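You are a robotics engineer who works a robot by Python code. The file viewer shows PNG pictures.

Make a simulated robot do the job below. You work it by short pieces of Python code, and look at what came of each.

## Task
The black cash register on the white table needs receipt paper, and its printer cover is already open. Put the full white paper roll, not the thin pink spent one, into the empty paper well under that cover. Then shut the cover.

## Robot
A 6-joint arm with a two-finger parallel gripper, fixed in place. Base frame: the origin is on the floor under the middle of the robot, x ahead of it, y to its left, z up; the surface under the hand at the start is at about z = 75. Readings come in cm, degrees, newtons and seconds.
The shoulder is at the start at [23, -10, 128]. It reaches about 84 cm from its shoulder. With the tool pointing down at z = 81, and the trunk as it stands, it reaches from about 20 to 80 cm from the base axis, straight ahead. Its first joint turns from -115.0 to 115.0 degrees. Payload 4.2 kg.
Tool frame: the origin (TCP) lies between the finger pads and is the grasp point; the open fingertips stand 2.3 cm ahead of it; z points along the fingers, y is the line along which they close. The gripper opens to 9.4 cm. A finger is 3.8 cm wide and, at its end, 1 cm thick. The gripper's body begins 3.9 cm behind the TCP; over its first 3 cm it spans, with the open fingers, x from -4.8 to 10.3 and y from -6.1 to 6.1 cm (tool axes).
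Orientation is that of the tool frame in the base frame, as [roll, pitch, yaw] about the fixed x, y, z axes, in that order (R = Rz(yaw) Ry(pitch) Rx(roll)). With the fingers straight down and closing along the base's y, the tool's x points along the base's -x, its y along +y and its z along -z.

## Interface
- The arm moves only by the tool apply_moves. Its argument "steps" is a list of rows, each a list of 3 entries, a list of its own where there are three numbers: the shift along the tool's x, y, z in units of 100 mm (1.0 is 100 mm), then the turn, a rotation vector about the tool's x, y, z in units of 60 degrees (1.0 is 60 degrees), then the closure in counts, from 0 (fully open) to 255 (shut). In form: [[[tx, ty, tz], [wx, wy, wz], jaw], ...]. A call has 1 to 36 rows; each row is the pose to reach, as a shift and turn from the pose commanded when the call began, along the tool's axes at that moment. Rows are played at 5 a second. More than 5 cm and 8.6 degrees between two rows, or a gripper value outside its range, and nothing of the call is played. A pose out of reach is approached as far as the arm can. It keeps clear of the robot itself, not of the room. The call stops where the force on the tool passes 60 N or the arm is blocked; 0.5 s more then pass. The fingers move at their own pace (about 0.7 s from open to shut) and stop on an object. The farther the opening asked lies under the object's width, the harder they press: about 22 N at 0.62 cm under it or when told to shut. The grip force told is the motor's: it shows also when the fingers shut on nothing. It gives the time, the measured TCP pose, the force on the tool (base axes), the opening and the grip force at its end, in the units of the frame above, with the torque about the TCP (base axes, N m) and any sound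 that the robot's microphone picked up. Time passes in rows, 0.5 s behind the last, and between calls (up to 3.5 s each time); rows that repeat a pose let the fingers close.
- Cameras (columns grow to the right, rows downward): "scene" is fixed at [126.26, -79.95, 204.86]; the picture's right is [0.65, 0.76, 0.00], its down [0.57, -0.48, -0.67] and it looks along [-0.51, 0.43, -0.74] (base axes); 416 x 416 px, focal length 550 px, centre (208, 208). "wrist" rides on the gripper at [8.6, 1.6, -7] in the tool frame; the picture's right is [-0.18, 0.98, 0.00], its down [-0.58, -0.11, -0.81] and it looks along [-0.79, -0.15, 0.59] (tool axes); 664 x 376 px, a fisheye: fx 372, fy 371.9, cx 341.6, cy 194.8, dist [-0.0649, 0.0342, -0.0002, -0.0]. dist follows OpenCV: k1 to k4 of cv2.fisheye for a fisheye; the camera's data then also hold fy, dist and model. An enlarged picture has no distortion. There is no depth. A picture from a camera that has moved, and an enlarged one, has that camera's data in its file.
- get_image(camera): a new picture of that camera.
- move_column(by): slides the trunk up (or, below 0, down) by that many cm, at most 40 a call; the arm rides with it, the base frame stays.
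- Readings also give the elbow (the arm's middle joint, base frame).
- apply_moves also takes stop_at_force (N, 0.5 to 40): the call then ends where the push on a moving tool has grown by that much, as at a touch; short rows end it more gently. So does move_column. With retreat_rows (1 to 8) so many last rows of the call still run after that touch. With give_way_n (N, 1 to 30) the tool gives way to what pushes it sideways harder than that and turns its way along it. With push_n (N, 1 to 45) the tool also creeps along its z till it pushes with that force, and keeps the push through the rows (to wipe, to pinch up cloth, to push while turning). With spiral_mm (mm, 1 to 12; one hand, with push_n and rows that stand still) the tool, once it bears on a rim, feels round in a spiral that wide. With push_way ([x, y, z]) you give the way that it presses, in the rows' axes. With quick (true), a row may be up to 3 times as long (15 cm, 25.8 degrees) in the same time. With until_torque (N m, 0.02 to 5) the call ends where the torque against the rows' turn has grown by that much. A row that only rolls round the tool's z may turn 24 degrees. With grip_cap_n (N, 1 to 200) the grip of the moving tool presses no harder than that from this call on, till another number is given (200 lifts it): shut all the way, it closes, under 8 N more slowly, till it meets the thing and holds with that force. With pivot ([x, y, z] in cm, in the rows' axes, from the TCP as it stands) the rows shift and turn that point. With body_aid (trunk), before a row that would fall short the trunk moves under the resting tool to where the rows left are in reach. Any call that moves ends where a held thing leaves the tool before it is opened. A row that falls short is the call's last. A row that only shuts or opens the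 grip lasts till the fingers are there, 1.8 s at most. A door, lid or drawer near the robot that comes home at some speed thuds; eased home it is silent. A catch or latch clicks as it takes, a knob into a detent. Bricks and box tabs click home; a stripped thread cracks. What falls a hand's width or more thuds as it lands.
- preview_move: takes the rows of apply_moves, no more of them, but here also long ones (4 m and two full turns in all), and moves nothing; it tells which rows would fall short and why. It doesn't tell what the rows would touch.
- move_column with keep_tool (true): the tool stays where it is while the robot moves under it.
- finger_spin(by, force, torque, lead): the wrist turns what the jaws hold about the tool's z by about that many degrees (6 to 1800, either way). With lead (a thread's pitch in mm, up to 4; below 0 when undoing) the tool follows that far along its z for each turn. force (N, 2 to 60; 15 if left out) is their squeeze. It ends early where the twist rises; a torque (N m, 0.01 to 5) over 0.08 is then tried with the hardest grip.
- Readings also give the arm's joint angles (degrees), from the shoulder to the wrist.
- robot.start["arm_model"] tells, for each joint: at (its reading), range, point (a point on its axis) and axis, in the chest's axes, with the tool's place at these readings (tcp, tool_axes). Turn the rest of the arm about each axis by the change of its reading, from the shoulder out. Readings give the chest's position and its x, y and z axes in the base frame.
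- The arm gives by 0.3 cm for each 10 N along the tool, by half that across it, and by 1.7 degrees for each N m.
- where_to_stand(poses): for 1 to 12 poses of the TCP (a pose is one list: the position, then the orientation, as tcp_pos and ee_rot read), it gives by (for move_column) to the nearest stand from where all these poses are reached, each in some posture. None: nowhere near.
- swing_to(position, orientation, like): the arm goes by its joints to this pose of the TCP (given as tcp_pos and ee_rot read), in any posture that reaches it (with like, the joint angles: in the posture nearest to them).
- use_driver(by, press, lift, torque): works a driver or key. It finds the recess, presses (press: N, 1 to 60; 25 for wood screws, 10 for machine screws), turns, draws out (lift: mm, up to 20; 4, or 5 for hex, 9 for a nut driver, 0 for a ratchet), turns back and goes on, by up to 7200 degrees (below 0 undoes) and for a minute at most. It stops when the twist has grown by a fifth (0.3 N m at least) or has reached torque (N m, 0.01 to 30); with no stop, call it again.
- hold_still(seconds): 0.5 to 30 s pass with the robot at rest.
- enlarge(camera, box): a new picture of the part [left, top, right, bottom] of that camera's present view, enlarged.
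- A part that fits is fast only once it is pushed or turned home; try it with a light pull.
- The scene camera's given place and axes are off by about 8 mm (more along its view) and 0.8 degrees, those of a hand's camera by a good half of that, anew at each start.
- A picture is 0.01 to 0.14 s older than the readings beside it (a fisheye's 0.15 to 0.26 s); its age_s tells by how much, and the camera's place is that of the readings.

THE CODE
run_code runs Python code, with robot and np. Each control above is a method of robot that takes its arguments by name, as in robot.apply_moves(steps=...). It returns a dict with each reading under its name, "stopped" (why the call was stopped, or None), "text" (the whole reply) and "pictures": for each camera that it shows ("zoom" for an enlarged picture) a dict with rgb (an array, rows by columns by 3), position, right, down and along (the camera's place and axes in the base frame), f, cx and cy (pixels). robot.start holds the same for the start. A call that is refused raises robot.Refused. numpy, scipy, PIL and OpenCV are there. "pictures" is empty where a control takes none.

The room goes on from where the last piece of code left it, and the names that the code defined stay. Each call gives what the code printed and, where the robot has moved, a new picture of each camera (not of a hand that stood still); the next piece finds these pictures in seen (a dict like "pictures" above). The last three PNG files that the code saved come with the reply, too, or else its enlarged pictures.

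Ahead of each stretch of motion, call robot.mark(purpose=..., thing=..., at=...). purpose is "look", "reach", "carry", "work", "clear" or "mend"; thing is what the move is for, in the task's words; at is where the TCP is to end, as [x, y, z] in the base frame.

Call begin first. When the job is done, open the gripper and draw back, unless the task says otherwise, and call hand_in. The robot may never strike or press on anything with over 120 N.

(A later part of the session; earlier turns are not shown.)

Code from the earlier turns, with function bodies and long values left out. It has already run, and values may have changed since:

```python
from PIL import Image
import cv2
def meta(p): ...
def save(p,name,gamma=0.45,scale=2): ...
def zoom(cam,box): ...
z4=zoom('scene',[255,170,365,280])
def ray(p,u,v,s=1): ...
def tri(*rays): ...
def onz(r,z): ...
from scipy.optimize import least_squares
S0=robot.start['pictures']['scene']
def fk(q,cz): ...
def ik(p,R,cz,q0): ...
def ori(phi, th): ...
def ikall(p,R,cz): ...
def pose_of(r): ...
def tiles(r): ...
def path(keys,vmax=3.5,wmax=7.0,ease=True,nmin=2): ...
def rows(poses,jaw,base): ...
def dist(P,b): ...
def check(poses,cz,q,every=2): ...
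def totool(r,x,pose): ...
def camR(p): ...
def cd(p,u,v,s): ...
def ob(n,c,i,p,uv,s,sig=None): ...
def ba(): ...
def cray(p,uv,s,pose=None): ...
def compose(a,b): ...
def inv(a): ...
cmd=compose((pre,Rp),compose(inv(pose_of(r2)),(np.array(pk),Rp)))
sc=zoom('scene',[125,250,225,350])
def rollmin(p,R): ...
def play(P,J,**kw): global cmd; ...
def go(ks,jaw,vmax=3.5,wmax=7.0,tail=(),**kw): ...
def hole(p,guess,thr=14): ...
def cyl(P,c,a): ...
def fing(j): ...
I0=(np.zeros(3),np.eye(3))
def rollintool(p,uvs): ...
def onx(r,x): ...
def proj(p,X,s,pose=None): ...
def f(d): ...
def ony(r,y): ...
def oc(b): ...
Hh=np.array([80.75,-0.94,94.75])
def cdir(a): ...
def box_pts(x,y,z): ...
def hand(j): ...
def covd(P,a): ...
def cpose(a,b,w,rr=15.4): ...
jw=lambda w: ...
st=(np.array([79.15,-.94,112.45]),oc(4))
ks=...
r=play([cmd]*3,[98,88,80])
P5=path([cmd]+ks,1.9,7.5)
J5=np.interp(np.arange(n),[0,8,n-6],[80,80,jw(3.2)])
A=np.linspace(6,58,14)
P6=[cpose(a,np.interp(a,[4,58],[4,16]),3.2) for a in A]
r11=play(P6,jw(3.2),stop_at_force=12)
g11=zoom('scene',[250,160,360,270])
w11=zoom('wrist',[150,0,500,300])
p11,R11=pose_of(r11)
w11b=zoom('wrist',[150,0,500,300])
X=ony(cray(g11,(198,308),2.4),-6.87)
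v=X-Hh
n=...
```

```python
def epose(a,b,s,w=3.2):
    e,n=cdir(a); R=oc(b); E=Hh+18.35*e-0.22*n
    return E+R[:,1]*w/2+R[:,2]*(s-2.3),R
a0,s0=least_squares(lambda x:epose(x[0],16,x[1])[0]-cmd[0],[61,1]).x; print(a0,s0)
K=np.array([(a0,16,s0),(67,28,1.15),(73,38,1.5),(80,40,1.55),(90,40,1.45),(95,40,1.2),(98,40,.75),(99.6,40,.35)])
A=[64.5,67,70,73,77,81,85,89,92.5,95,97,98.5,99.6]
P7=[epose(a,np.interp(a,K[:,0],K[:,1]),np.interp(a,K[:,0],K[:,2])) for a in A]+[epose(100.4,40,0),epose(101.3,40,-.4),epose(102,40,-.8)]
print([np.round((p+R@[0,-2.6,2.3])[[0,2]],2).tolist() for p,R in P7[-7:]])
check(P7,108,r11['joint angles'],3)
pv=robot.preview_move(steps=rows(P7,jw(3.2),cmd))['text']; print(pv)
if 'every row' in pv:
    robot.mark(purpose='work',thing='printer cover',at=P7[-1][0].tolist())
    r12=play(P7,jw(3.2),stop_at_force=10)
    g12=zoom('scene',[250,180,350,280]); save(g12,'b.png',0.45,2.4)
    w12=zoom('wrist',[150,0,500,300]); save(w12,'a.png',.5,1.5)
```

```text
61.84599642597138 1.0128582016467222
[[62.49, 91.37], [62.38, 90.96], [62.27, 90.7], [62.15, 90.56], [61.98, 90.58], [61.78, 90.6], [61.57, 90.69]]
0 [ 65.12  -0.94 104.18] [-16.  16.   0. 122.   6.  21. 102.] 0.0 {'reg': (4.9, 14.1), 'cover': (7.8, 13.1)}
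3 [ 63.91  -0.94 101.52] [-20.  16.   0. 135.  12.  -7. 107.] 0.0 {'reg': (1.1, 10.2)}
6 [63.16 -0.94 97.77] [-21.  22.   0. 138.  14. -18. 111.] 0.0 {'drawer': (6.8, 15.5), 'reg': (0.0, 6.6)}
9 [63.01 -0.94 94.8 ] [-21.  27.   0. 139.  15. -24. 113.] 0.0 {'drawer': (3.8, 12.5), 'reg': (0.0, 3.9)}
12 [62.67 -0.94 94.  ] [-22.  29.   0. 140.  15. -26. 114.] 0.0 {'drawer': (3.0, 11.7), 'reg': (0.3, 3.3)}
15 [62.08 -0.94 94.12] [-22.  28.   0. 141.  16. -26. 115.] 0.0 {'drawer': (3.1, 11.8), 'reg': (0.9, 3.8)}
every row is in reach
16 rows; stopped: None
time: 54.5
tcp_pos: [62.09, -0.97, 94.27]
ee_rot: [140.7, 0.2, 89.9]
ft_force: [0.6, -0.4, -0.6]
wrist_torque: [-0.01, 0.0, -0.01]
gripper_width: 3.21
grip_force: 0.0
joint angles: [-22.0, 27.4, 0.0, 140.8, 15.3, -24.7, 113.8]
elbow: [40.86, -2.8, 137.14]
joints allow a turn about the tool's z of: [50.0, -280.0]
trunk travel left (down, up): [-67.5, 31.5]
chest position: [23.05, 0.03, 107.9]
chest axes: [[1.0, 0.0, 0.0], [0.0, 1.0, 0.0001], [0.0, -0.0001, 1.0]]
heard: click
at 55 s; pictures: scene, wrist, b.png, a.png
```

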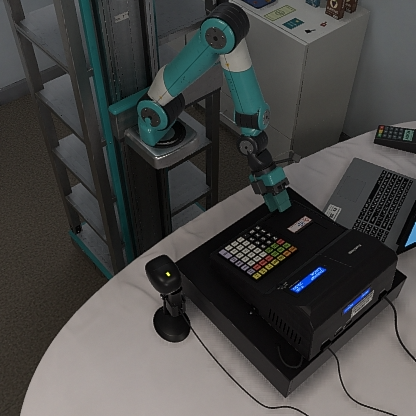

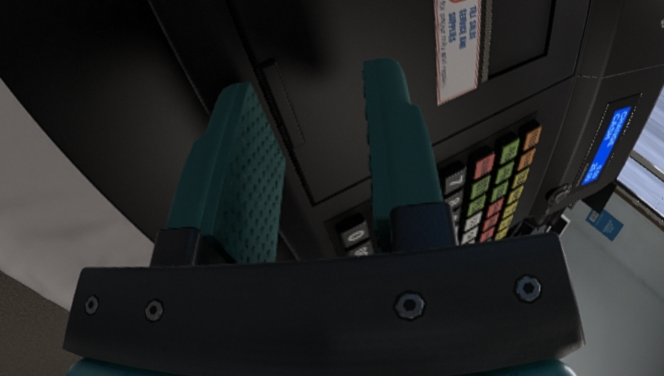

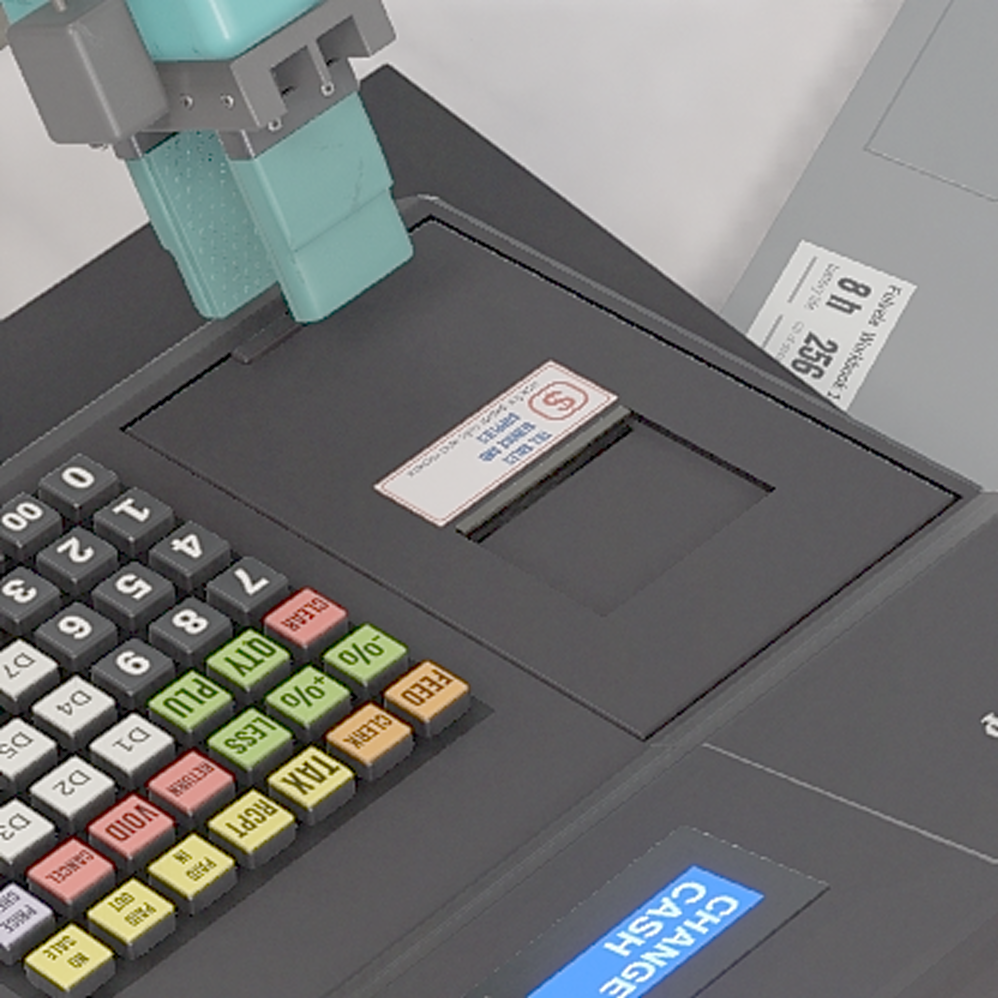

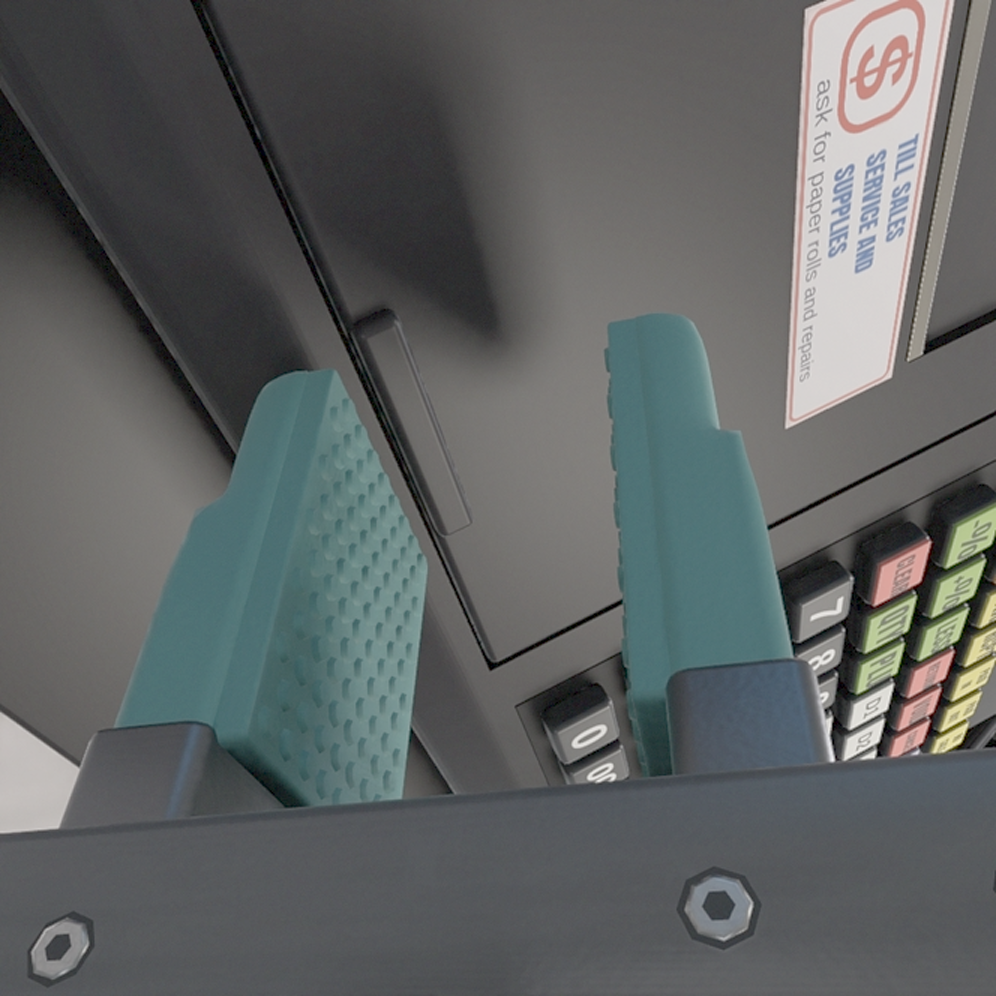

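```python
end=[58.5,-.94,112]
robot.mark(purpose='clear',thing='printer cover',at=end)
r13=go([(end,oc(18))],lambda n:np.interp(np.arange(n),[1,n-2],[jw(3.2),0]),vmax=3)
g13=zoom('scene',[250,180,350,280]); save(g13,'b.png',0.45,2.4)
sc2=zoom('scene',[125,250,225,350]); print('scanner diff',np.abs(cv2.GaussianBlur(sc2['rgb'],(0,0),2).astype(float)-cv2.GaussianBlur(sc['rgb'],(0,0),2))[20:400,90:280].mean())
Sf=robot.get_image(camera='scene')['pictures']['scene']
Image.fromarray(cv2.resize(np.hstack([S0['rgb'],Sf['rgb']]),None,fx=1.6,fy=1.6)).save('a.png')
```

```text
9 rows; stopped: None
time: 56.8
tcp_pos: [58.63, -0.83, 112.14]
ee_rot: [162.5, 0.2, 90.1]
ft_force: [-0.3, -0.1, 1.0]
wrist_torque: [-0.05, 0.01, 0.0]
gripper_width: 9.38
grip_force: 0.0
joint angles: [-18.6, 0.1, 0.0, 123.1, 7.3, 40.0, 102.8]
elbow: [26.12, -8.63, 143.08]
joints allow a turn about the tool's z of: [70.0, -270.0]
trunk travel left (down, up): [-67.5, 31.5]
chest position: [23.05, 0.03, 107.9]
chest axes: [[1.0, 0.0, -0.0001], [0.0, 1.0, 0.0], [0.0001, 0.0, 1.0]]
scanner diff 1.1089843028624191
at 57 s; pictures: scene, wrist, b.png, a.png
```

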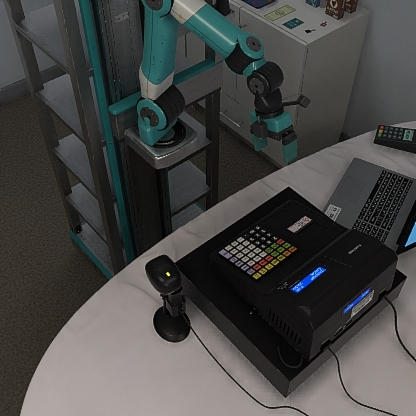

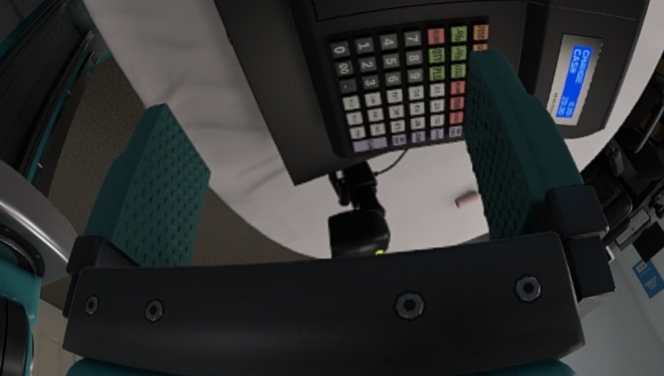

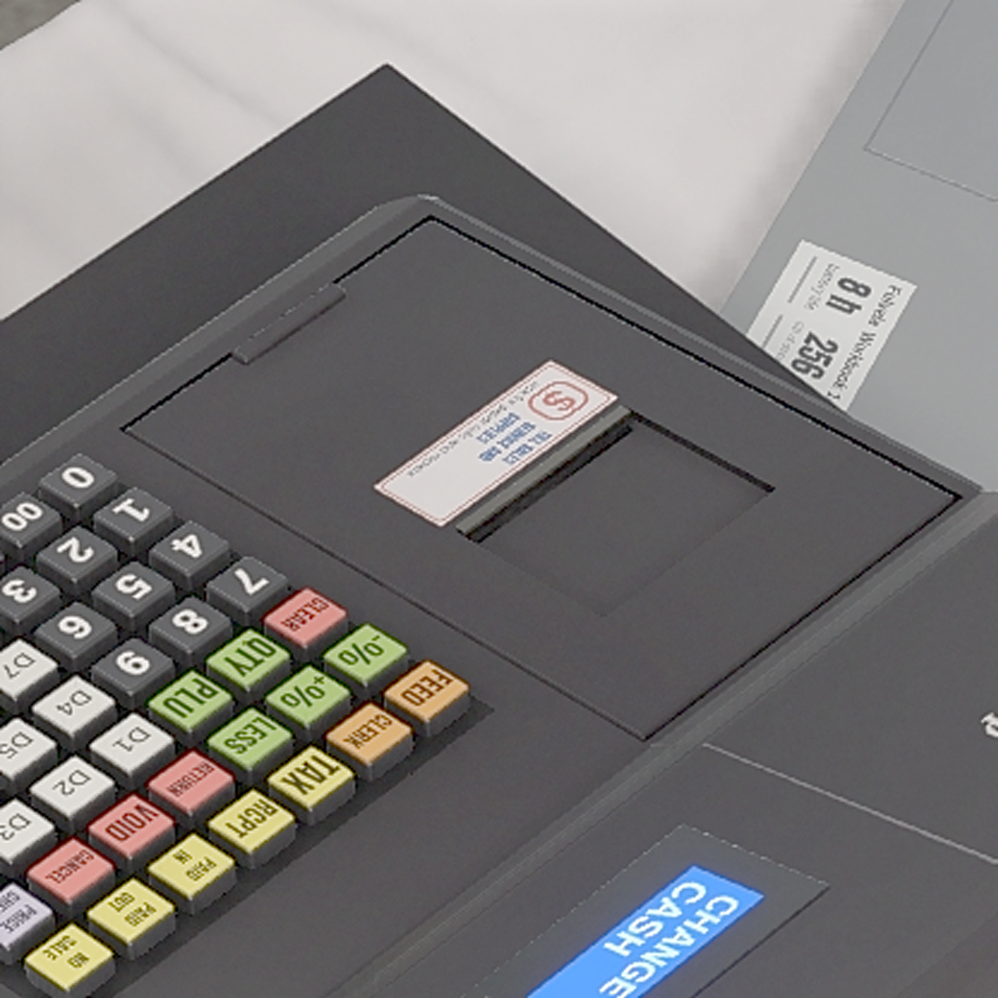

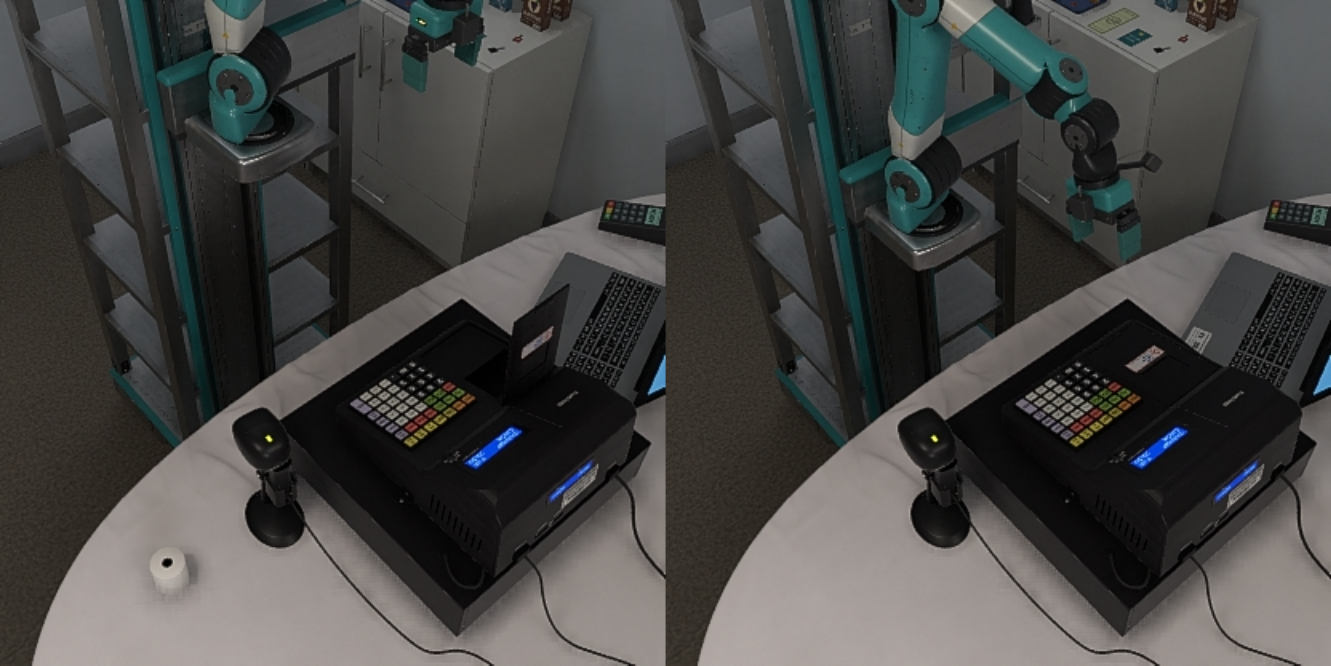

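Request:
hand_in()

```text
Handed in.
```

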